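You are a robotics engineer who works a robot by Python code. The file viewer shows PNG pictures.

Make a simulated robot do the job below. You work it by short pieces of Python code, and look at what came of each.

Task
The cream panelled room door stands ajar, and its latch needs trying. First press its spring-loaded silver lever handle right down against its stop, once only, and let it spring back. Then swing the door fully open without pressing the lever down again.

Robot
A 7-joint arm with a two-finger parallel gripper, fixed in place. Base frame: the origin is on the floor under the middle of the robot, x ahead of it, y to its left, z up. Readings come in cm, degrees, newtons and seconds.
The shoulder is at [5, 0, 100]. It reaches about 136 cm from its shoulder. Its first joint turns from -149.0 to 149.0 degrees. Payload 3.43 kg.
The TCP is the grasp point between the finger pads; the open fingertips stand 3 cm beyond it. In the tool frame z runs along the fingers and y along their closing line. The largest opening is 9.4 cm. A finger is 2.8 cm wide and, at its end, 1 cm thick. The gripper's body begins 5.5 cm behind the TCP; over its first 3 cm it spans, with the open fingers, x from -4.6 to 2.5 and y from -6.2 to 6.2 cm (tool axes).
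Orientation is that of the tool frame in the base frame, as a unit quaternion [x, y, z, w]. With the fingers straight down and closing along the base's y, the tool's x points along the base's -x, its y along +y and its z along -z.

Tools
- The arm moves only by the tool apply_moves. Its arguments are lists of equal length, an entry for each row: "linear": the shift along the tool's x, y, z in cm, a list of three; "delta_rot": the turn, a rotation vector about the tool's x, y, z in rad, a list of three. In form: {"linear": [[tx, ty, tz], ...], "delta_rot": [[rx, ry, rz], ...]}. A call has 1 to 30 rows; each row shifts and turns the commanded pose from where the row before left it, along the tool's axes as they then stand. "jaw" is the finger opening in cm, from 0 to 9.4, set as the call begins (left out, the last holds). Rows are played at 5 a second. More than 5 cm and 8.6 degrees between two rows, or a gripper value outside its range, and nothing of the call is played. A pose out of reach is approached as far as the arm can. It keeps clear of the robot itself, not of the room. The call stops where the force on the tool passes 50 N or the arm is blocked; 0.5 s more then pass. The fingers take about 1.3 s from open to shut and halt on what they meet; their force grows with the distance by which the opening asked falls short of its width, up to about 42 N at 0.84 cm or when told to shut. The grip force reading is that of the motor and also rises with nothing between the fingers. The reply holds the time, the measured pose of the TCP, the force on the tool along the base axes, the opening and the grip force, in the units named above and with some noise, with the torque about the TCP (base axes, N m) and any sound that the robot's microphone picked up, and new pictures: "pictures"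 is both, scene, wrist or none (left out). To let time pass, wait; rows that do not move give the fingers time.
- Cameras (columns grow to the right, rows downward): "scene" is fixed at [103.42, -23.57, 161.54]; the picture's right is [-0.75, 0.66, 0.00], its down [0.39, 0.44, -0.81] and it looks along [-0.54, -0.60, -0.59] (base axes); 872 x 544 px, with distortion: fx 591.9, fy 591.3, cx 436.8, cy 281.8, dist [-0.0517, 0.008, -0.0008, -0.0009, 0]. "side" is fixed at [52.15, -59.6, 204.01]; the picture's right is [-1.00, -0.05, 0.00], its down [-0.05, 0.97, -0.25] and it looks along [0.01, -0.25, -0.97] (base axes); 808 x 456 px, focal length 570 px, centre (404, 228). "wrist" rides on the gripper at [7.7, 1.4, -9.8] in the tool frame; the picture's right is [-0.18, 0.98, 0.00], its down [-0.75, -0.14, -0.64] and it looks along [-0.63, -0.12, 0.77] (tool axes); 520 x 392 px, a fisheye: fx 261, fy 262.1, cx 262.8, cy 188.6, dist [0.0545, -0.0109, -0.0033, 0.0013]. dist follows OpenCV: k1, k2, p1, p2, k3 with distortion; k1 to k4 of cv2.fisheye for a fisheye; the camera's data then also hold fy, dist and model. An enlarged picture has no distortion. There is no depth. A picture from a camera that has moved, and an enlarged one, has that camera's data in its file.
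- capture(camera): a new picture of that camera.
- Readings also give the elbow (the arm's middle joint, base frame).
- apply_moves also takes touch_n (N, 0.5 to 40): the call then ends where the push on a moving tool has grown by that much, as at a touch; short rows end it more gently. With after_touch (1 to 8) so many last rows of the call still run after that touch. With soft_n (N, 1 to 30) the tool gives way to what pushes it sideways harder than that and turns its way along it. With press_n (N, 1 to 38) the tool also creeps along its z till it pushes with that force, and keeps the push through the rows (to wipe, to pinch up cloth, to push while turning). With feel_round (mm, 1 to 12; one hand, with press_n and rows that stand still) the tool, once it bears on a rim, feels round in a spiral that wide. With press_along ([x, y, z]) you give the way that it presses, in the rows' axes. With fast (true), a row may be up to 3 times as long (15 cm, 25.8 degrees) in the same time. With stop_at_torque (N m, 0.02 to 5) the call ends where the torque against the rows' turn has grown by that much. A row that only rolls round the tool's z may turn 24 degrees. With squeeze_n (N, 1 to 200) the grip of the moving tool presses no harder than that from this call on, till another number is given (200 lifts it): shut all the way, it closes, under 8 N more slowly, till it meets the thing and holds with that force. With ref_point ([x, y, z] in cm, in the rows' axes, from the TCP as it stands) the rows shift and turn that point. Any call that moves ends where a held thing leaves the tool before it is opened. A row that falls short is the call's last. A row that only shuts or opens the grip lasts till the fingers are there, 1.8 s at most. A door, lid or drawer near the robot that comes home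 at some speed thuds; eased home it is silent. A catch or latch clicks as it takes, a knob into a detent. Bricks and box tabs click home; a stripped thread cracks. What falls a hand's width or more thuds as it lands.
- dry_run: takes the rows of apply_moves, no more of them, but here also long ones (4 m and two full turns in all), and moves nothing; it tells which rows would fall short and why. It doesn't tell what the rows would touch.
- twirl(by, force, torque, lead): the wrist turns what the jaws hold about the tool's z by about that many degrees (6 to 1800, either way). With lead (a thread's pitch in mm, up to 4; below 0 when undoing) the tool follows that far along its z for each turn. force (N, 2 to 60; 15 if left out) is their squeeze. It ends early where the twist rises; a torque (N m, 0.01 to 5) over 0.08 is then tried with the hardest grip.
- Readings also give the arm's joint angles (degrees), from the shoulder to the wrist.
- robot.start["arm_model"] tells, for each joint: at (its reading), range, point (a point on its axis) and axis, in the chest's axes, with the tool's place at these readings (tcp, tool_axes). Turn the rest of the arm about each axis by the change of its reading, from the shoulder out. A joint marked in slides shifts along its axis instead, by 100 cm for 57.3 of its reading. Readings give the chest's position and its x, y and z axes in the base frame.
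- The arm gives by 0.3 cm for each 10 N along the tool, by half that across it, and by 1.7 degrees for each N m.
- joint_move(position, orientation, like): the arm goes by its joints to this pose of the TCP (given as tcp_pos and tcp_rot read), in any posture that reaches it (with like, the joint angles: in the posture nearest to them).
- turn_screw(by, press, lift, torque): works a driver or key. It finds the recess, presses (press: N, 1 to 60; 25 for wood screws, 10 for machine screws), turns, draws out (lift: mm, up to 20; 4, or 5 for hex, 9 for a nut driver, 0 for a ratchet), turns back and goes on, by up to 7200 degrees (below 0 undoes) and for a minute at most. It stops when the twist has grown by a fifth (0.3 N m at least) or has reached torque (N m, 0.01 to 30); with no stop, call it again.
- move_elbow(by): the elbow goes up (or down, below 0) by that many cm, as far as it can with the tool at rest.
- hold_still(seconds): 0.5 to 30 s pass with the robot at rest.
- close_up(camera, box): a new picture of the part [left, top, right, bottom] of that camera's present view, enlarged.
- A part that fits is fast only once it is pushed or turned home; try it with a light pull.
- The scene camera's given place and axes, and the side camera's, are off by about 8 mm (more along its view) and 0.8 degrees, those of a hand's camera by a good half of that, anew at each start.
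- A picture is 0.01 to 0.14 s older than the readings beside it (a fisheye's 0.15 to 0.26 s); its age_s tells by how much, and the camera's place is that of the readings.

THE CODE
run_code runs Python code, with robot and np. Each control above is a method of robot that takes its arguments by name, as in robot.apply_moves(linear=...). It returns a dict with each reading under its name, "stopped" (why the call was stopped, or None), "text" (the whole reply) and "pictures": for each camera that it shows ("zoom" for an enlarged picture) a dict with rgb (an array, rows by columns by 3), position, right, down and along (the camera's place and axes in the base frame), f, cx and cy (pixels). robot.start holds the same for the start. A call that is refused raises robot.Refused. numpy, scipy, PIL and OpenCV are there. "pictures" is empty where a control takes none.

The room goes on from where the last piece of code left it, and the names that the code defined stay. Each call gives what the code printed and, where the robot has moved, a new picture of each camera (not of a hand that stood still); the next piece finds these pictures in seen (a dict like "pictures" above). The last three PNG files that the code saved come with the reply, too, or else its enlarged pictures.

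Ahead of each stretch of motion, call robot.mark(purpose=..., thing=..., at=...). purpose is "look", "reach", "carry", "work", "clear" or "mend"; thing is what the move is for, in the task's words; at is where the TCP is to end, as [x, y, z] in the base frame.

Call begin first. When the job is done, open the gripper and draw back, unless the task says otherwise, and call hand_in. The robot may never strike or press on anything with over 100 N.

Request:
begin()

```text
The code runs in /workdir/runs/start0.
time_s: 0.0
tcp_pos: [85.45, -49.5, 119.07]
tcp_rot: [0.0, 1.0, 0.0, 0.0]
force: [-0.1, 0.0, 0.6]
wrist_torque: [0.03, -0.03, 0.03]
opening: 9.42
finger_force: 0.0
joint angles: [31.6, 112.5, 12.9, 17.0, 0.0, -112.5, -31.6]
elbow: [77.56, -44.79, 135.16]
chest position: [0.06, -0.03, 100.06]
chest axes: [[1.0, 0.0, 0.0], [0.0, 1.0, 0.0], [0.0, 0.0, 1.0]]
at 0 s; pictures: scene, wrist, side
```

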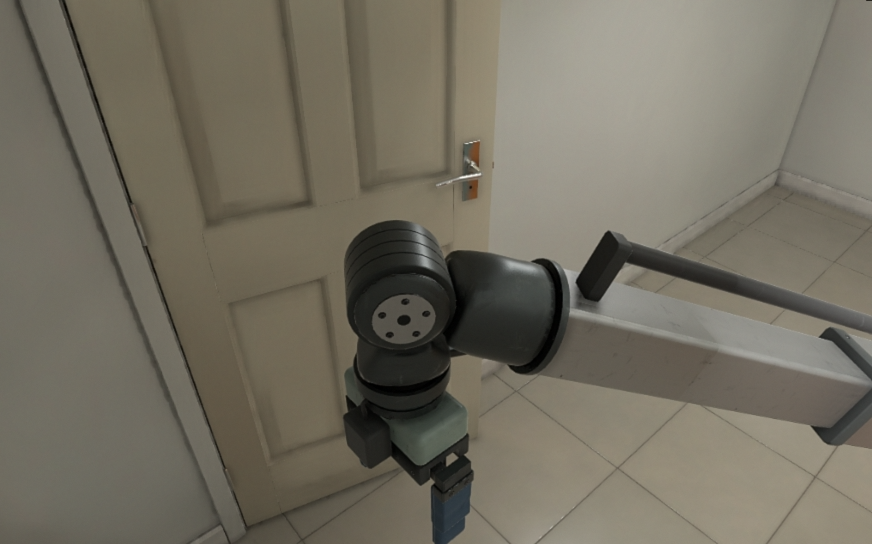

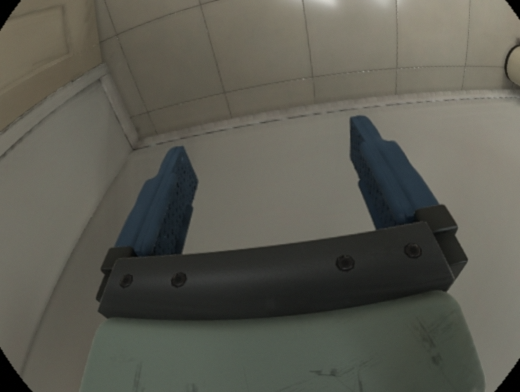

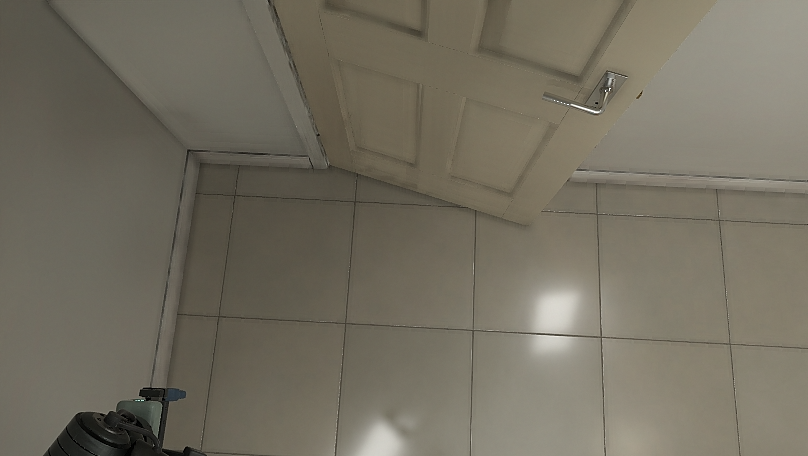

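```python
import json
print({k:v for k,v in robot.start.items() if k not in('pictures',)})
for k,v in robot.start['pictures'].items():
    print(k,{a:b for a,b in v.items() if a!='rgb'})
z1=robot.close_up(camera='scene',box=[410,120,530,220])
z2=robot.close_up(camera='side',box=[530,50,660,130])
for z in (z1,z2):
    print({a:b for a,b in z['pictures']['zoom'].items() if a!='rgb'}, z['pictures']['zoom']['rgb'].shape)
```

```text
{'stopped': None, 'text': 'time_s: 0.0\ntcp_pos: [85.45, -49.5, 119.07]\ntcp_rot: [0.0, 1.0, 0.0, 0.0]\nforce: [-0.1, 0.0, 0.6]\nwrist_torque: [0.03, -0.03, 0.03]\nopening: 9.42\nfinger_force: 0.0\njoint angles: [31.6, 112.5, 12.9, 17.0, 0.0, -112.5, -31.6]\nelbow: [77.56, -44.79, 135.16]\nchest position: [0.06, -0.03, 100.06]\nchest axes: [[1.0, 0.0, 0.0], [0.0, 1.0, 0.0], [0.0, 0.0, 1.0]]', 'time_s': 0.0, 'tcp_pos': [85.45, -49.5, 119.07], 'tcp_rot': [0.0, 1.0, 0.0, 0.0], 'force': [-0.1, 0.0, 0.6], 'wrist_torque': [0.03, -0.03, 0.03], 'opening': 9.42, 'finger_force': 0.0, 'joint angles': [31.6, 112.5, 12.9, 17.0, 0.0, -112.5, -31.6], 'elbow': [77.56, -44.79, 135.16], 'chest position': [0.06, -0.03, 100.06], 'chest axes': [[1.0, 0.0, 0.0], [0.0, 1.0, 0.0], [0.0, 0.0, 1.0]], 'arm_model': {'at': [31.6, 112.46, 12.92, 17.01, 0.0, -112.46, -31.61], 'range': [[-147.0, 147.0], [38.0, 138.0], [0.0, 19.0], [0.0, 19.0], [-164.0, 164.0], [-115.0, 115.0], [-172.0, 172.0]], 'point': [[5.0, 0.0, -13.0], [5.0, 0.0, 0.0], [52.66, -29.32, 23.13], [77.61, -44.67, 35.24], [77.61, -44.67, 35.24], [85.48, -49.52, 39.06], [85.48, -49.52, 32.56]], 'axis': [[0.0, 0.0, -1.0], [-0.524, -0.8517, 0.0], [0.7871, -0.4843, 0.3821], [0.7871, -0.4843, 0.3821], [0.7871, -0.4843, 0.3821], [-0.5241, -0.8517, 0.0001], [0.0, -0.0001, -1.0]], 'slides': [False, False, True, True, False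, False, False], 'tcp': [85.48, -49.52, 19.06], 'tool_axes': [[-1.0, 0.0, 0.0], [0.0, 1.0, -0.0001], [0.0, -0.0001, -1.0]]}}
scene {'position': array([103.42, -23.57, 161.54]), 'right': array([-0.7486,  0.663 ,  0.    ]), 'down': array([ 0.391 ,  0.4415, -0.8076]), 'along': array([-0.5354, -0.6046, -0.5897]), 'f': 591.9, 'cx': 436.8, 'cy': 281.8, 'fy': 591.3, 'dist': array([-0.0517,  0.008 , -0.0008, -0.0009,  0.    ]), 'model': 'radial', 'age_s': 0.079}
wrist {'position': array([ 77.85, -48.12, 128.85]), 'right': array([ 0.1843,  0.9829, -0.0012]), 'down': array([ 0.7532, -0.1405,  0.6425]), 'along': array([ 0.6314, -0.1193, -0.7662]), 'f': 261.0, 'cx': 262.8, 'cy': 188.6, 'fy': 262.1, 'dist': array([ 0.0545, -0.0109, -0.0033,  0.0013]), 'model': 'fisheye', 'age_s': 0.2}
side {'position': array([ 52.15, -59.6 , 204.01]), 'right': array([-0.9985, -0.0549,  0.    ]), 'down': array([-0.0531,  0.966 , -0.2531]), 'along': array([ 0.0139, -0.2527, -0.9674]), 'f': 570.3, 'cx': 404.0, 'cy': 228.0, 'age_s': 0.068}
{'position': array([103.42, -23.57, 161.54]), 'right': array([-0.7486,  0.663 ,  0.    ]), 'down': array([ 0.391 ,  0.4415, -0.8076]), 'along': array([-0.5354, -0.6046, -0.5897]), 'f': 3198.4, 'cx': 255.2, 'cy': 879.3, 'age_s': 0.079} (545, 872, 3)
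{'position': array([ 52.15, -59.6 , 204.01]), 'right': array([-0.9985, -0.0549,  0.    ]), 'down': array([-0.0531,  0.966 , -0.2531]), 'along': array([ 0.0139, -0.2527, -0.9674]), 'f': 3250.9, 'cx': -684.7, 'cy': 1014.6, 'age_s': 0.068} (456, 808, 3)
at 0 s; pictures: 002_zoom.png, 003_zoom.png
```

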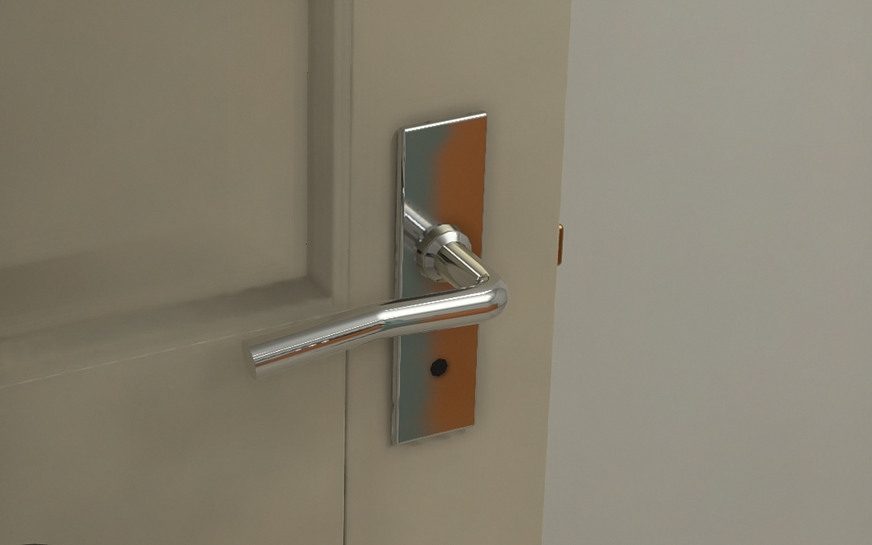

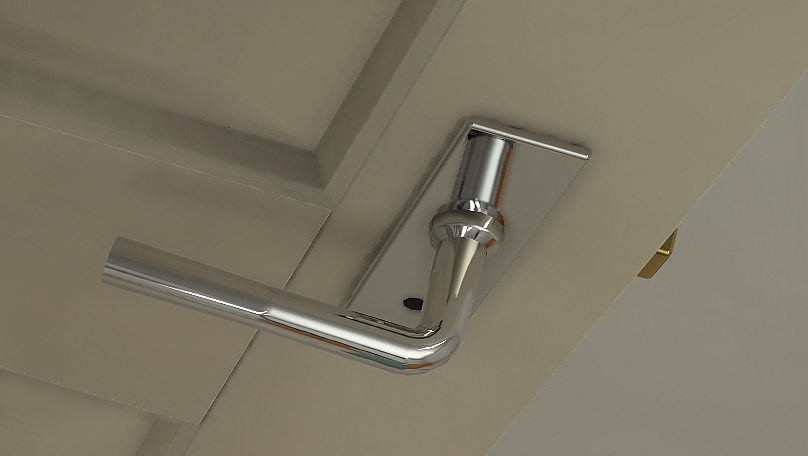

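```python
import cv2
from PIL import Image
from scipy.spatial.transform import Rotation as R
def ray(c,u,v):
    K=np.array([[c['f'],0,c['cx']],[0,c.get('fy',c['f']),c['cy']],[0,0,1]])
    p=np.array([[[u,v]]],float)
    if c.get('model')=='fisheye': x,y=cv2.fisheye.undistortPoints(p,K,np.array(c['dist']))[0,0]
    elif c.get('model')=='radial': x,y=cv2.undistortPoints(p,K,np.array(c['dist']))[0,0]
    else: x,y=(u-c['cx'])/c['f'],(v-c['cy'])/c['f']
    d=x*np.array(c['right'])+y*np.array(c['down'])+np.array(c['along'])
    return np.array(c['position']),d/np.linalg.norm(d)
def proj(c,P):
    P=np.atleast_2d(P)-c['position']
    X=np.stack([P@c['right'],P@c['down'],P@c['along']],1)
    K=np.array([[c['f'],0,c['cx']],[0,c.get('fy',c['f']),c['cy']],[0,0,1]])
    if c.get('model')=='fisheye': return cv2.fisheye.projectPoints(X[None],np.zeros(3),np.zeros(3),K,np.array(c['dist']))[0][0]
    return cv2.projectPoints(X,np.zeros(3),np.zeros(3),K,np.array(c['dist']) if c.get('model')=='radial' else None)[0][:,0]
def tri(*rs):
    A=np.zeros((3,3));b=np.zeros(3)
    for o,d in rs:
        M=np.eye(3)-np.outer(d,d);A+=M;b+=M@o
    p=np.linalg.solve(A,b)
    return p,[round(float(np.linalg.norm(np.cross(p-o,d))),2) for o,d in rs]
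def onz(r,z):
    o,d=r;return o+d*(z-o[2])/d[2]
np.set_printoptions(precision=2,suppress=True)
Z1=z1['pictures']['zoom'];Z2=z2['pictures']['zoom']
SC=robot.start['pictures']['scene'];SD=robot.start['pictures']['side'];WR=robot.start['pictures']['wrist']
for n,a,b in [('plate TL',(403,129),(471,122)),('plate TR',(487,113),(590,152)),('key',(439,367),(413,303)),('tip',(249,360),(112,260)),('bend',(492,297),(435,350)),('collar',(443,252),(467,228)),('latch top',(562,226),(677,232)),('kink',(383,320),(268,308))]:
    print(n,*tri(ray(Z1,*a),ray(Z2,*b)))
for n,p in [('door bottom free',(528,226)),('door bottom hinge',(330,166)),('corner',(199,163)),('wall R',(807,193)),('wall R2',(572,181)),('wall L',(165,385)),('wall L2',(309,168))]:
    print(n,onz(ray(SD,*p),0))
z3=robot.close_up(camera='scene',box=[90,170,200,280])
z4=robot.close_up(camera='side',box=[230,0,400,180])
z5=robot.close_up(camera='scene',box=[180,430,330,544])
```

```text
plate TL [  16.48 -115.1   108.65] [1.8, 1.8]
plate TR [  12.58 -114.2   108.56] [1.89, 1.89]
key [  14.64 -114.44   97.3 ] [1.9, 1.9]
tip [  26.67 -113.09  102.2 ] [1.7, 1.7]
bend [  15.82 -110.08  102.55] [1.74, 1.74]
collar [  14.56 -114.51  102.72] [1.89, 1.89]
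latch top [   6.64 -115.33  101.28] [2.14, 2.14]
kink [  21.54 -110.89  103.15] [1.9, 1.9]
door bottom free [   9.3  -116.17    0.  ]
door bottom hinge [  84.54 -135.7     0.  ]
corner [ 134.5  -134.17   -0.  ]
wall R [ -95.4  -134.78    0.  ]
wall R2 [  -7.31 -134.71    0.  ]
wall L [134.32 -52.47   0.  ]
wall L2 [  92.44 -134.45    0.  ]
at 0 s; pictures: 004_zoom.png, 005_zoom.png, 006_zoom.png
```

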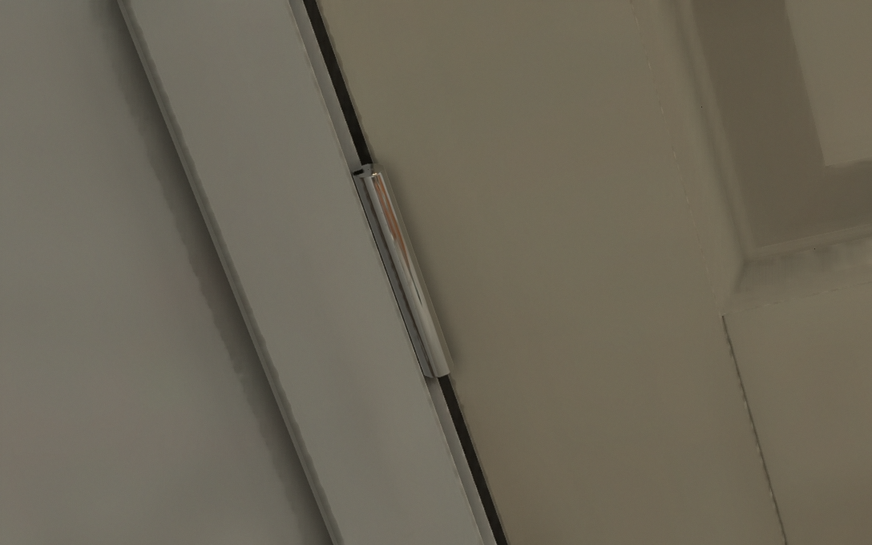

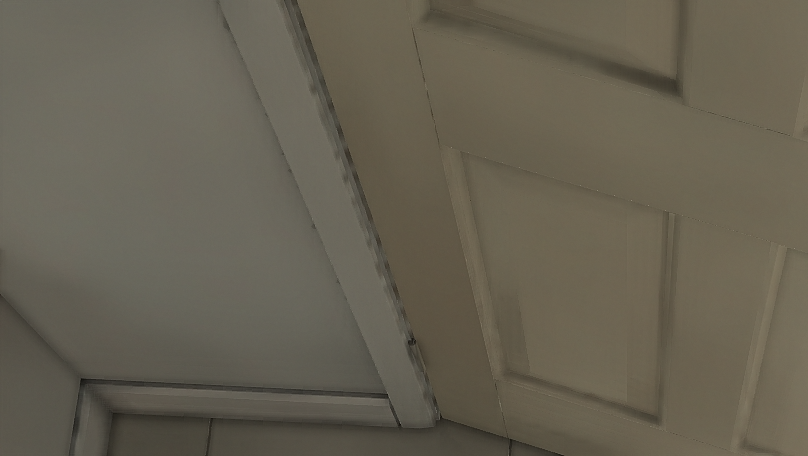

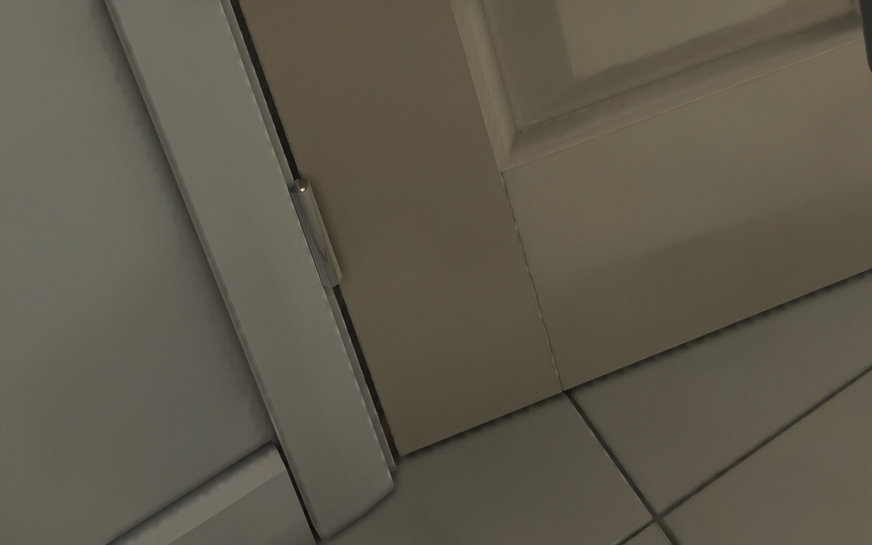

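```python
for p in [(235,196),(356,202),(597,214),(720,221),(219,317),(346,324),(473,330),(601,337),(731,344)]:
    print('side',p,onz(ray(SD,*p),0))
for p in [(618,468),(687,403),(815,476),(835,262),(302,538),(517,392),(752,222),(778,184)]:
    print('scene',p,onz(ray(SC,*p),0))
for p in [(218,68),(310,55),(397,50),(135,147),(512,70)]:
    print('wrist',p,onz(ray(WR,*p),0))
a=robot.close_up(camera='wrist',box=[60,0,520,200])
b=robot.close_up(camera='side',box=[100,370,220,456])
c=robot.close_up(camera='scene',box=[340,400,520,544])
ZW=a['pictures']['zoom'];ZG2=b['pictures']['zoom'];ZG1=c['pictures']['zoom']
for z in (ZW,ZG2,ZG1): print({a:b for a,b in z.items() if a!='rgb'}, z['rgb'].shape)
```

```text
side (235, 196) [ 119.09 -121.8     0.  ]
side (356, 202) [  73.57 -121.95    0.  ]
side (597, 214) [ -16.34 -122.21    0.  ]
side (720, 221) [ -61.82 -122.01    0.  ]
side (219, 317) [118.91 -76.65  -0.  ]
side (346, 324) [ 73.66 -76.67   0.  ]
side (473, 330) [ 28.7  -77.04   0.  ]
side (601, 337) [-16.37 -77.08   0.  ]
side (731, 344) [-61.87 -77.16   0.  ]
scene (618, 468) [-19.16 -72.9    0.  ]
scene (687, 403) [-61.81 -72.4    0.  ]
scene (815, 476) [-64.23 -27.18   0.  ]
scene (835, 262) [-202.54  -70.19    0.  ]
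scene (302, 538) [  70.69 -119.98    0.  ]
scene (517, 392) [ -19.59 -117.75    0.  ]
scene (752, 222) [-209.11 -116.29    0.  ]
scene (778, 184) [-267.29 -126.48    0.  ]
wrist (218, 68) [104.66 -75.6    0.  ]
wrist (310, 55) [106.39 -30.6    0.  ]
wrist (397, 50) [107.65  14.56   0.  ]
wrist (135, 147) [ 137.36 -138.7     0.  ]
wrist (512, 70) [118.43 101.33   0.  ]
{'position': array([ 77.85, -48.12, 128.85]), 'right': array([ 0.18,  0.98, -0.  ]), 'down': array([ 0.75, -0.14,  0.64]), 'along': array([ 0.63, -0.12, -0.77]), 'f': 156.2, 'cx': 184.7, 'cy': 334.9, 'age_s': 0.2} (520, 520, 3)
{'position': array([ 52.15, -59.6 , 204.01]), 'right': array([-1.  , -0.05,  0.  ]), 'down': array([-0.05,  0.97, -0.25]), 'along': array([ 0.01, -0.25, -0.97]), 'f': 3024.1, 'cx': 1697.8, 'cy': -752.9, 'age_s': 0.068} (456, 808, 3)
{'position': array([103.42, -23.57, 161.54]), 'right': array([-0.75,  0.66,  0.  ]), 'down': array([ 0.39,  0.44, -0.81]), 'along': array([-0.54, -0.6 , -0.59]), 'f': 2192.2, 'cx': 460.9, 'cy': -439.3, 'age_s': 0.079} (545, 872, 3)
at 0 s; pictures: 007_zoom.png, 008_zoom.png, 009_zoom.png
```

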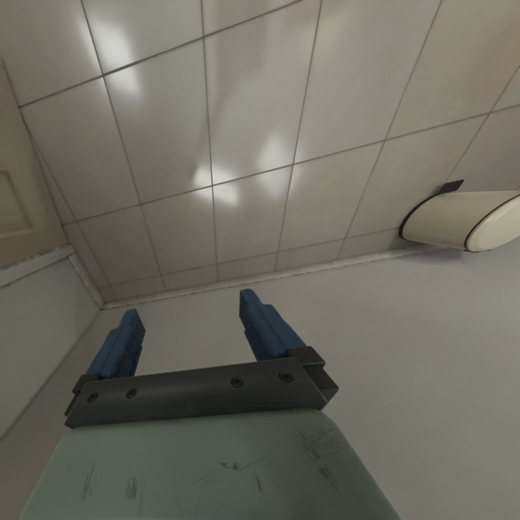

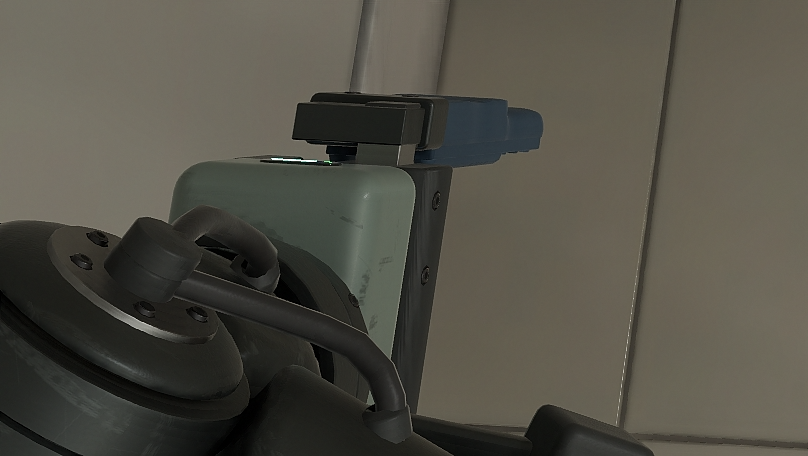

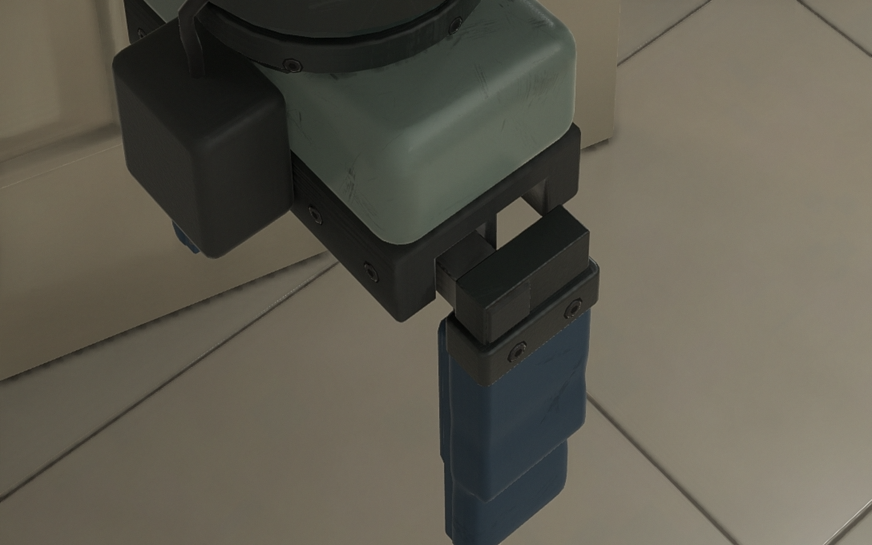

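```python
from scipy.optimize import least_squares
Z3=z3['pictures']['zoom'];Z4=z4['pictures']['zoom'];Z5=z5['pictures']['zoom']
def adj(c,p):
    Rm=R.from_rotvec(p[3:6]).as_matrix();d=dict(c)
    d['position']=np.array(c['position'])+p[:3]
    for k in('right','down','along'): d[k]=Rm@np.array(c[k])
    return d
# grid index (i,j): x=28.7+45i, y=-77+45j
G=[(1,SD,(235,196),(2,-1)),(1,SD,(356,202),(1,-1)),(1,SD,(597,214),(-1,-1)),(1,SD,(720,221),(-2,-1)),(1,SD,(219,317),(2,0)),(1,SD,(346,324),(1,0)),(1,SD,(473,330),(0,0)),(1,SD,(601,337),(-1,0)),(1,SD,(731,344),(-2,0)),(1,ZG2,(620,437),(2,1)),
(0,SC,(618,468),(-1,0)),(0,SC,(687,403),(-2,0)),(0,SC,(815,476),(-2,1)),(0,SC,(835,262),(-5,0)),(0,Z5,(657,517),(1,-1)),(0,SC,(517,392),(-1,-1)),(0,SC,(752,222),(-5,-1)),
(2,ZW,(103,75),(0,0)),(2,ZW,(140,204),(1,0)),(2,ZW,(161,275),(2,0)),(2,ZW,(212,185),(1,1)),(2,ZW,(293,164),(1,2)),(2,ZW,(385,140),(1,3)),(2,ZW,(490,113),(1,4)),(2,ZW,(203,37),(0,1)),(2,ZW,(217,264),(2,1)),(2,ZW,(277,252),(2,2)),(2,ZW,(345,238),(2,3)),(2,ZW,(76,221),(1,-1))]
M=[('plate TL',Z1,(403,129),Z2,(471,122)),('plate TR',Z1,(487,113),Z2,(590,152)),('key',Z1,(439,367),Z2,(413,303)),('tip',Z1,(249,360),Z2,(112,260)),('collar',Z1,(443,252),Z2,(467,228)),('hingeLo',Z5,(300,184),Z4,(412,341)),('panel',Z3,(722,314),Z4,(413,28)),('panelR',Z1,(347,309),Z2,(331,210)),('panelLo',Z5,(502,172),Z4,(495,381))]
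def res(x):
    cams=x[:18].reshape(3,6);g=x[18:22];P=x[22:].reshape(-1,3);r=[]
    for ci,c,uv,ij in G:
        ca,sa=np.cos(g[3]),np.sin(g[3]);q=np.array([g[0]+g[2]*(ca*ij[0]-sa*ij[1]),g[1]+g[2]*(sa*ij[0]+ca*ij[1]),0])
        r+=list((proj(adj(c,cams[ci]),q)[0]-uv)/(0.8 if c['f']<700 else 2.5))
    for (n,c0,a,c1,b),p in zip(M,P):
        r+=list((proj(adj(c0,cams[0]),p)[0]-a)/2.5);r+=list((proj(adj(c1,cams[1]),p)[0]-b)/2.5)
    # fingertip seen by side camera
    r+=list((proj(adj(ZG2,cams[1]),np.array([85.45-0.9,-49.5-5.2,116.07]))[0]-(541,130))/12)
    for i,(sp,sr) in enumerate([(.7,.7),(.7,.7),(.4,.4)]):
        r+=list(cams[i,:3]/sp)+list(np.degrees(cams[i,3:])/sr)
    return np.array(r)
x0=np.r_[np.zeros(18),28.7,-77,45,0,np.concatenate([tri(ray(c0,*a),ray(c1,*b))[0] for n,c0,a,c1,b in M])]
s=least_squares(res,x0,loss='soft_l1',x_scale='jac')
cams=s.x[:18].reshape(3,6);print(cams[:,:3],np.degrees(cams[:,3:]),s.x[18:21],np.degrees(s.x[21]));print(s.fun)
cov=np.linalg.inv(s.jac.T@s.jac);sd=np.sqrt(np.diag(cov))
for m,p,e in zip(M,s.x[22:].reshape(-1,3),sd[22:].reshape(-1,3)): print(m[0],p,e)
for n,a,b in [('bend',(492,297),(435,350)),('latch top',(562,226),(677,232)),('kink',(383,320),(268,308))]:
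    print(n,*tri(ray(adj(Z1,cams[0]),*a),ray(adj(Z2,cams[1]),*b)))
print(onz(ray(adj(Z5,cams[0]),402,456),0.8),onz(ray(adj(ZG1,cams[0]),612,139),0.8),onz(ray(adj(SD,cams[1]),528,226),0.8))
```

```text
[[-0.09 -0.61  0.29]
 [ 0.07  0.57  0.13]
 [ 0.2  -0.02 -0.06]] [[-0.12 -0.42  1.25]
 [ 0.04 -0.02  0.09]
 [-0.06 -0.46 -0.1 ]] [ 28.76 -76.23  45.18] 0.2271399512164976
[ 0.22 -0.05 -1.   -0.01  0.42  0.18 -0.67 -0.91  0.02 -0.04 -0.31 -0.37
  0.34  0.6   0.71  0.37 -0.43  0.19  0.4  -0.02 -0.67  0.12  5.34 -4.69
  0.75  1.33  0.32 -0.23  0.09 -0.06 -0.94 -1.18 -4.73  4.78 -0.17  0.09
  0.34  0.19 -0.24 -0.01 -0.04  0.49 -0.22  0.3  -0.38  0.25  0.02 -0.45
  0.43 -0.34 -0.59 -0.11  0.76 -0.3  -0.19  0.48  0.32 -0.12  0.17  0.04
 -0.08 -0.1  -0.47 -0.1   0.21  0.28 -0.2  -0.04  0.1   0.13  0.45  0.1
 -0.23 -0.29 -0.28 -0.06  0.14  0.18 -0.14 -0.04  0.24  0.24  0.19  0.07
 -0.32 -0.28  0.    0.   -0.   -0.    0.17  0.05 -0.28 -0.3  -0.38 -0.11
 -0.13 -0.87  0.42 -0.17 -0.6   1.78  0.1   0.81  0.19  0.05 -0.03  0.13
  0.5  -0.06 -0.15 -0.15 -1.15 -0.25]
plate TL [  17.4  -116.57  107.96] [0.6  0.61 0.51]
plate TR [  13.47 -115.72  107.86] [0.61 0.62 0.51]
key [  15.61 -115.89   96.6 ] [0.6  0.6  0.53]
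tip [  27.72 -114.35  101.6 ] [0.56 0.57 0.53]
collar [  15.51 -115.98  102.03] [0.6  0.61 0.52]
hingeLo [  84.9  -134.69   29.55] [0.67 0.76 0.89]
panel [  74.39 -132.08  100.05] [0.61 0.63 0.6 ]
panelR [  19.6  -117.52  100.09] [0.6  0.6  0.53]
panelLo [  74.51 -132.14   24.04] [0.67 0.76 0.92]
bend [  16.8  -111.41  101.98] [0.09, 0.09]
latch top [   7.5  -116.95  100.51] [0.19, 0.19]
kink [  22.53 -112.2   102.55] [0.11, 0.11]
[  84.6  -134.98    0.8 ] [   9.72 -115.05    0.8 ] [   9.68 -115.35    0.8 ]
at 0 s; pictures: none, as the robot has not moved
```

```python
from scipy.spatial.transform import Slerp
H=np.array([84.9,-134.7,0]);UP=np.array([0,0,1.])
def dn(th):
    t=np.radians(th);return np.array([-np.cos(t),np.sin(t),0]),np.array([np.sin(t),np.cos(t),0])
def D(s,n,z,th):
    d,nn=dn(th);return H+s*d+n*nn+z*UP
def toD(p,th):
    d,nn=dn(th);q=np.array(p)-H;return np.array([q@d,q@nn,q[2]])
def ori(h,pitch):
    p=np.radians(pitch);z=h*np.cos(p)-UP*np.sin(p);x=-UP*np.cos(p)-h*np.sin(p)
    return R.from_matrix(np.stack([x,np.cross(z,x),z],1))
def ik(p,r):
    m=r.as_matrix();w=p-20*m[:,2]-np.array([5,0,100.]);L=np.linalg.norm(w);a=w/L
    q1=-np.degrees(np.arctan2(a[1],a[0]));q2=90+np.degrees(np.arcsin(a[2]))
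    l=np.cross(UP,a);l/=np.linalg.norm(l);dw=np.cross(l,a)
    B=np.stack([dw,l,a],1);e=R.from_matrix(B.T@m).as_euler('ZYZ',degrees=True)
    return np.array([q1,q2,L,e[0],-e[1],e[2]])
def rows(p,r,poses):
    lin=[];rot=[]
    for q,s_ in poses:
        lin.append(r.inv().apply(q-p).tolist());rot.append((r.inv()*s_).as_rotvec().tolist());p,r=q,s_
    return dict(linear=lin,delta_rot=rot)
def chk(rw): print(len(rw['linear']),'rows, max',np.linalg.norm(rw['linear'],axis=1).max().round(2),np.degrees(np.linalg.norm(rw['delta_rot'],axis=1).max()).round(2))
def pose(o): return np.array(o['tcp_pos']),R.from_quat(o['tcp_rot'])
def prof(n,a=3,b=3):
    v=np.ones(n)
    for i in range(a): v[i]=min(v[i],(i+1)/(a+1))
    for i in range(b): v[-1-i]=min(v[-1-i],(i+1)/(b+1))
    return np.clip(np.cumsum(v)/v.sum(),0,1)
TH=14.9
for m,p in zip(M,s.x[22:].reshape(-1,3)): print(m[0],toD(p,TH))
for p in [(16.8,-111.41,101.98),(22.53,-112.2,102.55),(7.5,-116.95,100.5),(9.7,-115.1,0)]: print(toD(p,TH))
d0,n0=dn(TH)
p0,r0=pose(robot.start);print(ik(p0,r0))
Rp=ori(-n0,15);P1=D(63,15,107,TH)
sl=Slerp([0,1],R.concatenate([r0,Rp]))
path=[(p0+(P1-p0)*t,sl(t)) for t in prof(21)]
for q,r in path: print(q,ik(q,r))
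rw=rows(p0,r0,path);chk(rw);print(robot.dry_run(**rw)['text'])
print('press')
S=D(71.9,5,102,TH)
for a in (0,15,30,45,55):
    rr=R.from_rotvec(n0*np.radians(a));q=S+rr.apply(D(63,6,104.5,TH)-S);print(a,toD(q,TH),ik(q,rr*Rp))
print('swing')
for th in range(15,115,10):
    d,n=dn(th);q=D(76.3,-2.2,113,th);print(th,q,ik(q,ori(-d,20)))
print(ik(D(83,-2.2,113,TH),ori(-d0,20)))
```

```text
plate TL [ 69.89   0.16 107.96]
plate TR [ 73.91  -0.02 107.86]
key [71.79  0.36 96.6 ]
tip [ 60.49   4.97 101.6 ]
collar [ 71.87   0.24 102.03]
hingeLo [-0.    0.01 29.55]
panel [ 10.83  -0.18 100.05]
panelR [ 67.52  -0.19 100.09]
panelLo [10.7  -0.19 24.04]
[ 71.8    5.   101.98]
[ 66.06   5.71 102.55]
[ 79.36  -2.75 100.5 ]
[77.71 -0.4   0.  ]
[  31.6   112.47  102.22    0.   -112.47  -31.6 ]
[ 84.65 -50.26 118.9 ] [  32.16  112.52  101.54   -0.45 -111.42  -31.11]
[ 83.05 -51.77 118.57] [  33.29  112.61  100.21   -1.34 -109.3   -30.11]
[ 80.65 -54.04 118.06] [  34.99  112.69   98.28   -2.65 -106.07  -28.55]
[ 77.45 -57.07 117.39] [  37.31  112.69   95.83   -4.33 -101.66  -26.36]
[ 74.25 -60.1  116.72] [ 39.66 112.57  93.56  -5.98 -97.15 -24.02]
[ 71.06 -63.13 116.05] [ 42.04 112.3   91.47  -7.59 -92.52 -21.5 ]
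[ 67.86 -66.15 115.38] [ 44.45 111.89  89.59  -9.22 -87.8  -18.78]
[ 64.66 -69.18 114.71] [ 46.88 111.33  87.94 -10.88 -82.99 -15.81]
[ 61.46 -72.21 114.04] [ 49.3  110.62  86.53 -12.63 -78.13 -12.55]
[ 58.26 -75.24 113.37] [ 51.72 109.76  85.39 -14.52 -73.24  -8.94]
[ 55.06 -78.27 112.7 ] [ 54.11 108.76  84.54 -16.64 -68.37  -4.9 ]
[ 51.86 -81.29 112.03] [ 56.47 107.65  83.99 -19.05 -63.57  -0.37]
[ 48.67 -84.32 111.36] [ 58.77 106.43  83.76 -21.86 -58.92   4.75]
[ 45.47 -87.35 110.69] [ 61.01 105.13  83.87 -25.19 -54.51  10.57]
[ 42.27 -90.38 110.02] [ 63.19 103.77  84.32 -29.14 -50.45  17.19]
[ 39.07 -93.41 109.35] [ 65.28 102.39  85.12 -33.79 -46.86  24.69]
[ 35.87 -96.43 108.68] [ 67.29 101.01  86.26 -39.19 -43.86  33.11]
[ 32.67 -99.46 108.01] [ 69.21  99.65  87.74 -45.28 -41.6   42.38]
[  30.27 -101.73  107.5 ] [ 70.59  98.67  89.07 -50.17 -40.45  49.77]
[  28.67 -103.25  107.17] [ 71.49  98.04  90.06 -53.51 -39.96  54.84]
[  27.88 -104.    107.  ] [ 71.93  97.73  90.59 -55.2  -39.81  57.39]
21 rows, max 4.46 6.79
every row is in reach
press
0 [ 63.    6.  104.5] [ 74.81  95.67  97.92 -54.92 -36.28  57.46]
15 [ 62.66   6.   102.11] [ 73.96  94.14  98.55 -61.04 -39.29  48.82]
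30 [62.94  6.   99.72] [ 73.48  92.43  98.88 -67.36 -41.7   40.25]
45 [63.84  6.   97.47] [ 73.4   90.66  98.89 -73.85 -43.47  31.69]
55 [64.75  6.   96.14] [ 73.56  89.48  98.71 -78.26 -44.27  25.97]
swing
15 [  10.63 -117.08  113.  ] [ 96.37  99.97 114.64  68.75 -85.43 -77.65]
25 [  14.82 -104.45  113.  ] [ 94.28 101.59  98.79  65.43 -75.1  -71.46]
35 [ 21.14 -92.74 113.  ] [ 89.48 103.61  84.33  58.93 -63.25 -62.36]
45 [ 29.39 -82.3  113.  ] [ 80.86 105.85  72.66  45.71 -50.26 -47.12]
55 [ 39.33 -73.46 113.  ] [ 67.92 107.57  65.73  19.22 -39.65 -19.51]
65 [ 50.66 -66.48 113.  ] [ 52.66 107.69  65.28 -18.36 -39.59  18.63]
75 [ 63.03 -61.57 113.  ] [ 39.24 106.12  71.45 -45.47 -50.39  46.78]
85 [ 76.06 -58.88 113.  ] [ 30.05 103.9   82.62 -59.03 -63.79  62.35]
95 [ 89.36 -58.5  113.  ] [ 24.82 101.83  96.8  -65.65 -76.01  71.61]
105 [102.52 -60.43 113.  ] [ 22.44 100.15 112.53 -68.98 -86.59  77.9 ]
[ 99.76 100.02 114.02  69.42 -88.66 -78.83]
at 0 s; pictures: scene, wrist, side
```

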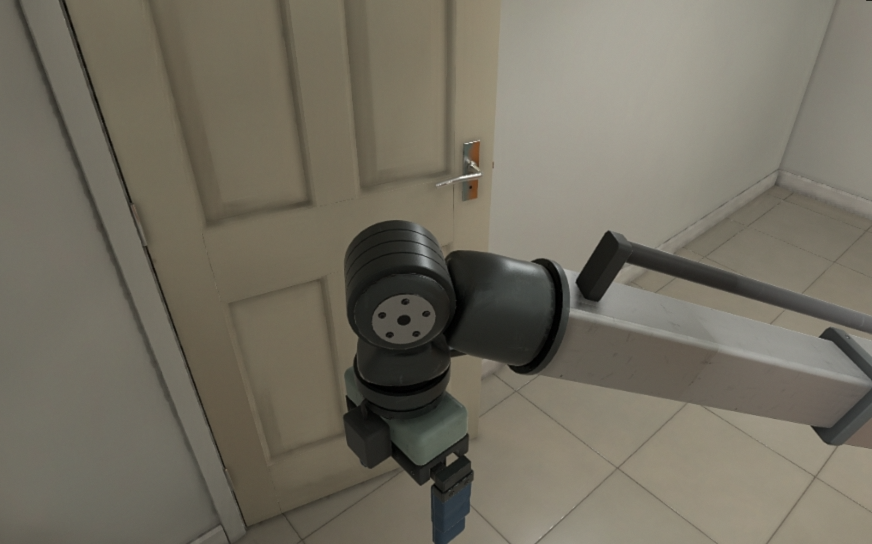

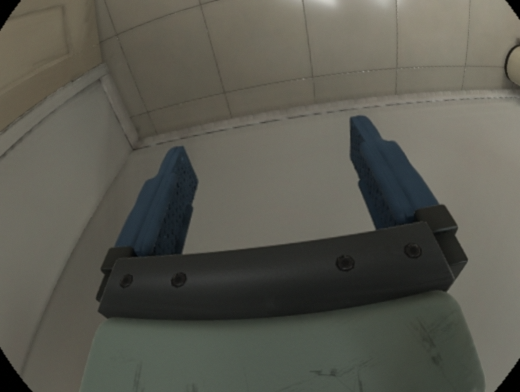

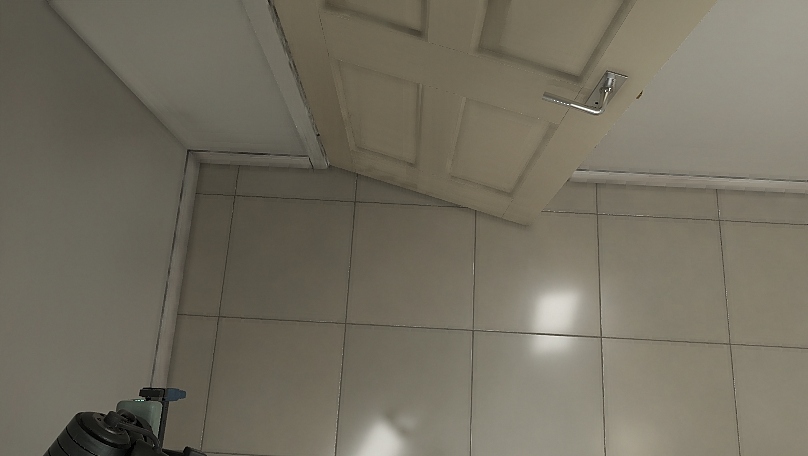

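```python
P1=D(63,11,106.5,TH)
path=[(p0+(P1-p0)*t,sl(t)) for t in prof(22)]
rw=rows(p0,r0,path);chk(rw)
robot.mark(purpose='reach',thing='silver lever handle',at=D(63,5.8,104.5,TH).tolist())
o=robot.apply_moves(**rw,jaw=0);print(o['text'],P1)
```

```text
22 rows, max 4.4 6.43
time_s: 4.9
tcp_pos: [26.82, -107.95, 106.4]
tcp_rot: [0.626, 0.485, -0.483, 0.373]
force: [1.2, -0.7, 0.4]
wrist_torque: [0.02, -0.01, 0.02]
opening: 0.0
finger_force: 33.3
joint angles: [73.3, 97.1, 10.9, 14.3, -54.8, -38.0, 56.9]
elbow: [28.9, -79.98, 110.75]
joints allow a turn about the tool's z of: [110.0, -230.0]
chest position: [0.06, -0.03, 100.06]
chest axes: [[1.0, 0.0, 0.0], [0.0, 1.0, 0.0], [0.0, 0.0, 1.0]] [  26.85 -107.87  106.5 ]
at 5 s; pictures: scene, wrist, side
```

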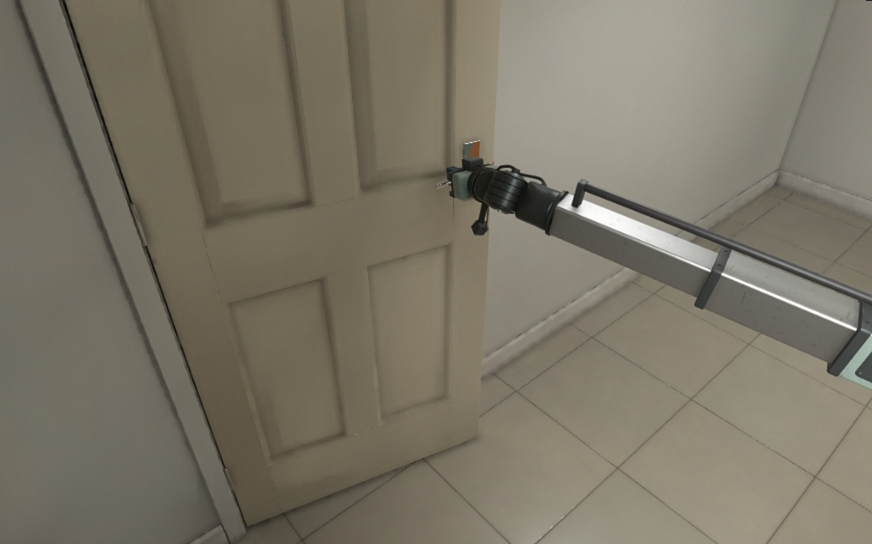

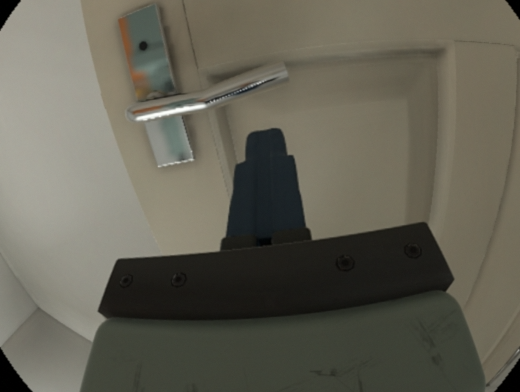

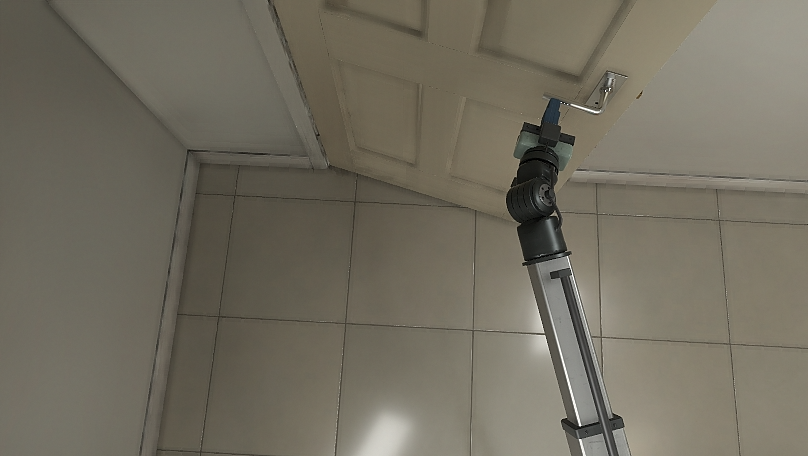

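```python
W1=seen['wrist']
a=robot.close_up(camera='wrist',box=[90,0,320,200])['pictures']['zoom']
b=robot.close_up(camera='side',box=[510,60,650,150])['pictures']['zoom']
ZW1,ZS1=a,b
P=s.x[22:].reshape(-1,3)
for m,p in zip(M[:5],P): print(m[0],proj(W1,p),proj(a,p),proj(adj(b,cams[1]),p))
p,r=pose(o)
for t in [(0,0,3),(1,0,3),(-1,0,3),(1.4,0,0),(-1.4,0,0)]:
    q=p+r.apply(t);print(t,proj(a,q),proj(adj(b,cams[1]),q))
```

```text
plate TL [[198.85 159.88]] [[296.5  420.66]] [[539.41  57.54]]
plate TR [[161.27 165.44]] [[227.96 429.07]] [[645.84  85.07]]
key [[147.79  42.29]] [[180.38 184.21]] [[488.26 218.95]]
tip [[293.94  68.99]] [[461.01 257.07]] [[219.96 179.79]]
collar [[161.82 101.92]] [[223.44 313.78]] [[536.34 152.4 ]]
(0, 0, 3) [[408.93 400.61]] [[289.74 217.6 ]]
(1, 0, 3) [[403.38 374.41]] [[281.47 235.42]]
(-1, 0, 3) [[414.02 424.66]] [[298.14 199.49]]
(1.4, 0, 0) [[399.86 414.49]] [[264.64 300.85]]
(-1.4, 0, 0) [[417.5  490.31]] [[287.97 251.22]]
at 5 s; pictures: 014_zoom.png, 015_zoom.png
```

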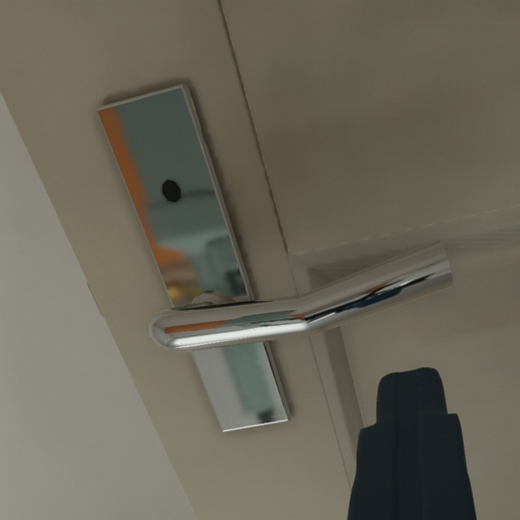

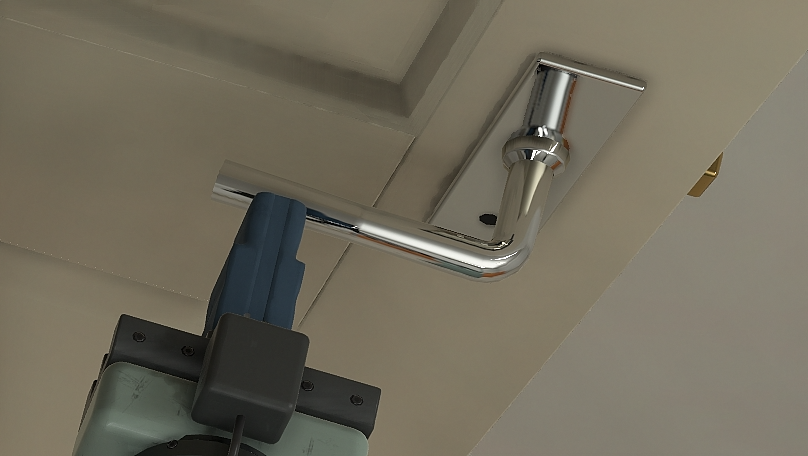

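```python
G=[g for g in G if g[3][0]!=-5]
WO={0:(288,420),1:(223,431),2:(171,190),3:(449,265),7:(288,254)}
def res2(x):
    r_=list(res(x[:-6]));cams=x[:18].reshape(3,6);P=x[22:-6].reshape(-1,3);w=x[-6:]
    for i,uv in WO.items(): r_+=list((proj(adj(ZW1,w),P[i])[0]-uv)/2.)
    r_+=list((proj(adj(ZW1,w),p+r.apply((1,0,2.9)))[0]-(408,372))/4.)
    r_+=list((proj(adj(ZS1,cams[1]),p+r.apply((-1,0,2.9)))[0]-(282,199))/4.)
    r_+=list(w[:3]/.35)+list(np.degrees(w[3:])/.4)
    return np.array(r_)
s2=least_squares(res2,np.r_[s.x,np.zeros(6)],loss='soft_l1',x_scale='jac')
cams=s2.x[:18].reshape(3,6);P=s2.x[22:-6].reshape(-1,3);print(cams[:,:3],np.degrees(cams[:,3:]),s2.x[-6:-3],np.degrees(s2.x[-3:]),s2.x[18:21],np.degrees(s2.x[21]));print(s2.fun[-40:])
for m,q in zip(M,P): print(m[0],q,toD(q,TH))
for n,a,b in [('bend',(492,297),(435,350)),('latch top',(562,226),(677,232)),('kink',(383,320),(268,308))]:
    q=tri(ray(adj(Z1,cams[0]),*a),ray(adj(Z2,cams[1]),*b))[0];print(n,q,toD(q,TH))
print(toD(tri(ray(adj(ZW1,s2.x[-6:]),303,314),ray(adj(Z2,cams[1]),268,308))[0],TH))
def onn(rr,n,th):
    o_,d_=rr;nn=dn(th)[1];return toD(o_+d_*((n-(o_-H)@nn)/(d_@nn)),th)
for c,uv in [(adj(Z1,cams[0]),(571,5)),(adj(Z1,cams[0]),(543,540)),(adj(Z2,cams[1]),(805,77)),(adj(Z2,cams[1]),(487,455)),(adj(ZW1,s2.x[-6:]),(2,95)),(adj(ZW1,s2.x[-6:]),(195,515))]: print('edge',onn(ray(c,*uv),-0.3,TH))
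```

```text
[[ 0.36 -0.54 -0.05]
 [ 0.06  0.73  0.39]
 [ 0.09 -0.02  0.04]] [[-0.22 -0.1   0.95]
 [ 0.03  0.17 -0.09]
 [-0.03 -0.2  -0.25]] [-0.06  0.16  0.02] [-0.12 -0.02 -0.03] [ 27.87 -76.07  45.25] 0.05861333287643999
[-1.08 -0.33  0.52 -0.77 -0.07 -0.32 -0.15  1.35  0.08  1.05  0.56  0.04
  0.25 -0.13  0.22 -0.04  0.09 -0.07 -0.51 -0.63  0.18  0.23 -0.6   0.1
  0.12 -0.08 -0.08 -0.31  0.47  0.11 -0.35  0.22 -0.17  0.12 -0.18  0.45
  0.06 -0.31 -0.04 -0.06]
plate TL [  16.73 -116.52  108.01] [ 70.55   0.05 108.01]
plate TR [  12.87 -115.59  108.03] [ 74.52  -0.05 108.03]
key [  14.96 -115.75   96.75] [72.46  0.33 96.75]
tip [  27.18 -114.17  101.81] [ 61.05   5.   101.81]
collar [  14.87 -115.86  102.16] [ 72.52   0.2  102.16]
hingeLo [  84.06 -134.67   29.63] [ 0.82 -0.19 29.63]
panel [  73.86 -132.23   99.92] [11.3  -0.46 99.92]
panelR [  18.89 -117.47  100.1 ] [ 68.22  -0.32 100.1 ]
panelLo [  73.66 -132.08   24.17] [11.54 -0.36 24.17]
bend [  16.18 -111.29  102.09] [ 72.43   4.95 102.09]
latch top [   6.84 -116.78  100.69] [ 80.04  -2.75 100.69]
kink [  21.92 -112.11  102.62] [ 66.67   5.63 102.62]
[ 66.63   5.5  102.5 ]
edge [ 78.6   -0.3  111.96]
edge [78.71 -0.3  86.06]
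edge [ 78.73  -0.3  114.5 ]
edge [78.71 -0.3  86.57]
edge [78.58 -0.3  92.04]
edge [ 78.37  -0.3  113.15]
at 5 s; pictures: none, as the robot has not moved
```

```python
H=np.array([84.1,-134.7,0]);TH=14.85;d0,n0=dn(TH)
S=D(71.7,5,102.15,TH);C0=D(62.6,5.8,104.3,TH)
def arc(a):
    rr=R.from_rotvec(n0*np.radians(a));return S+rr.apply(C0-S),rr*Rp
def ang(o):
    v=toD(o['tcp_pos'],TH)-toD(S,TH);v0=toD(C0,TH)-toD(S,TH)
    return np.degrees(np.arctan2(-v[2],-v[0])-np.arctan2(-v0[2],-v0[0]))
def rep(o,th=None):
    th=TH if th is None else th
    d,n=dn(th);f=np.array(o['force']);print('t',o['time_s'],'stopped',o['stopped'],'door-frame',toD(o['tcp_pos'],th),'F(d,n,z)',np.array([f@d,f@n,f[2]]),'Ftool',pose(o)[1].inv().apply(f))
def bez(pts,t):
    pts=[np.array(q,float) for q in pts]
    while len(pts)>1: pts=[a*(1-t)+b*t for a,b in zip(pts[:-1],pts[1:])]
    return pts[0]
p,r=pose(o);A=D(62.7,5.8,104.9,TH)
sl=Slerp([0,1],R.concatenate([r,Rp]))
rw=rows(p,r,[(bez([p,D(62.7,6,106.3,TH),A],t),sl(t)) for t in prof(6,1,2)]);chk(rw)
o=robot.apply_moves(**rw);rep(o)
if np.linalg.norm(o['force'])<5:
    robot.mark(purpose='work',thing='silver lever handle',at=arc(42)[0].tolist())
    rw=rows(*pose(o),[arc(a) for a in np.linspace(0,21,8)]);chk(rw)
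    o=robot.apply_moves(**rw,touch_n=25);rep(o);print(ang(o));print(o['text'])
robot.close_up(camera='side',box=[510,60,650,150]);robot.close_up(camera='wrist',box=[60,20,360,260]);
```

```text
6 rows, max 1.82 0.1
t 6.4 stopped None door-frame [ 62.74   5.88 105.17] F(d,n,z) [-0.88 -0.18  0.1 ] Ftool [-0.14  0.88  0.14]
8 rows, max 0.88 3.0
t 8.7 stopped None door-frame [ 62.36   5.83 100.94] F(d,n,z) [-2.33  0.2   2.1 ] Ftool [-2.65  1.42 -0.9 ]
20.67294975428963
time_s: 8.7
tcp_pos: [25.32, -113.08, 100.94]
tcp_rot: [0.549, 0.565, -0.562, 0.253]
force: [2.3, -0.4, 2.1]
wrist_torque: [-0.02, -0.02, 0.03]
opening: 0.0
finger_force: 32.2
joint angles: [74.1, 93.3, 12.3, 15.6, -63.6, -39.7, 45.4]
elbow: [29.31, -85.12, 105.02]
joints allow a turn about the tool's z of: [120.0, -210.0]
chest position: [0.06, -0.03, 100.06]
chest axes: [[1.0, 0.0, -0.0001], [0.0, 1.0, 0.0], [0.0001, 0.0, 1.0]]
at 9 s; pictures: scene, wrist, side, 018_zoom.png, 019_zoom.png
```

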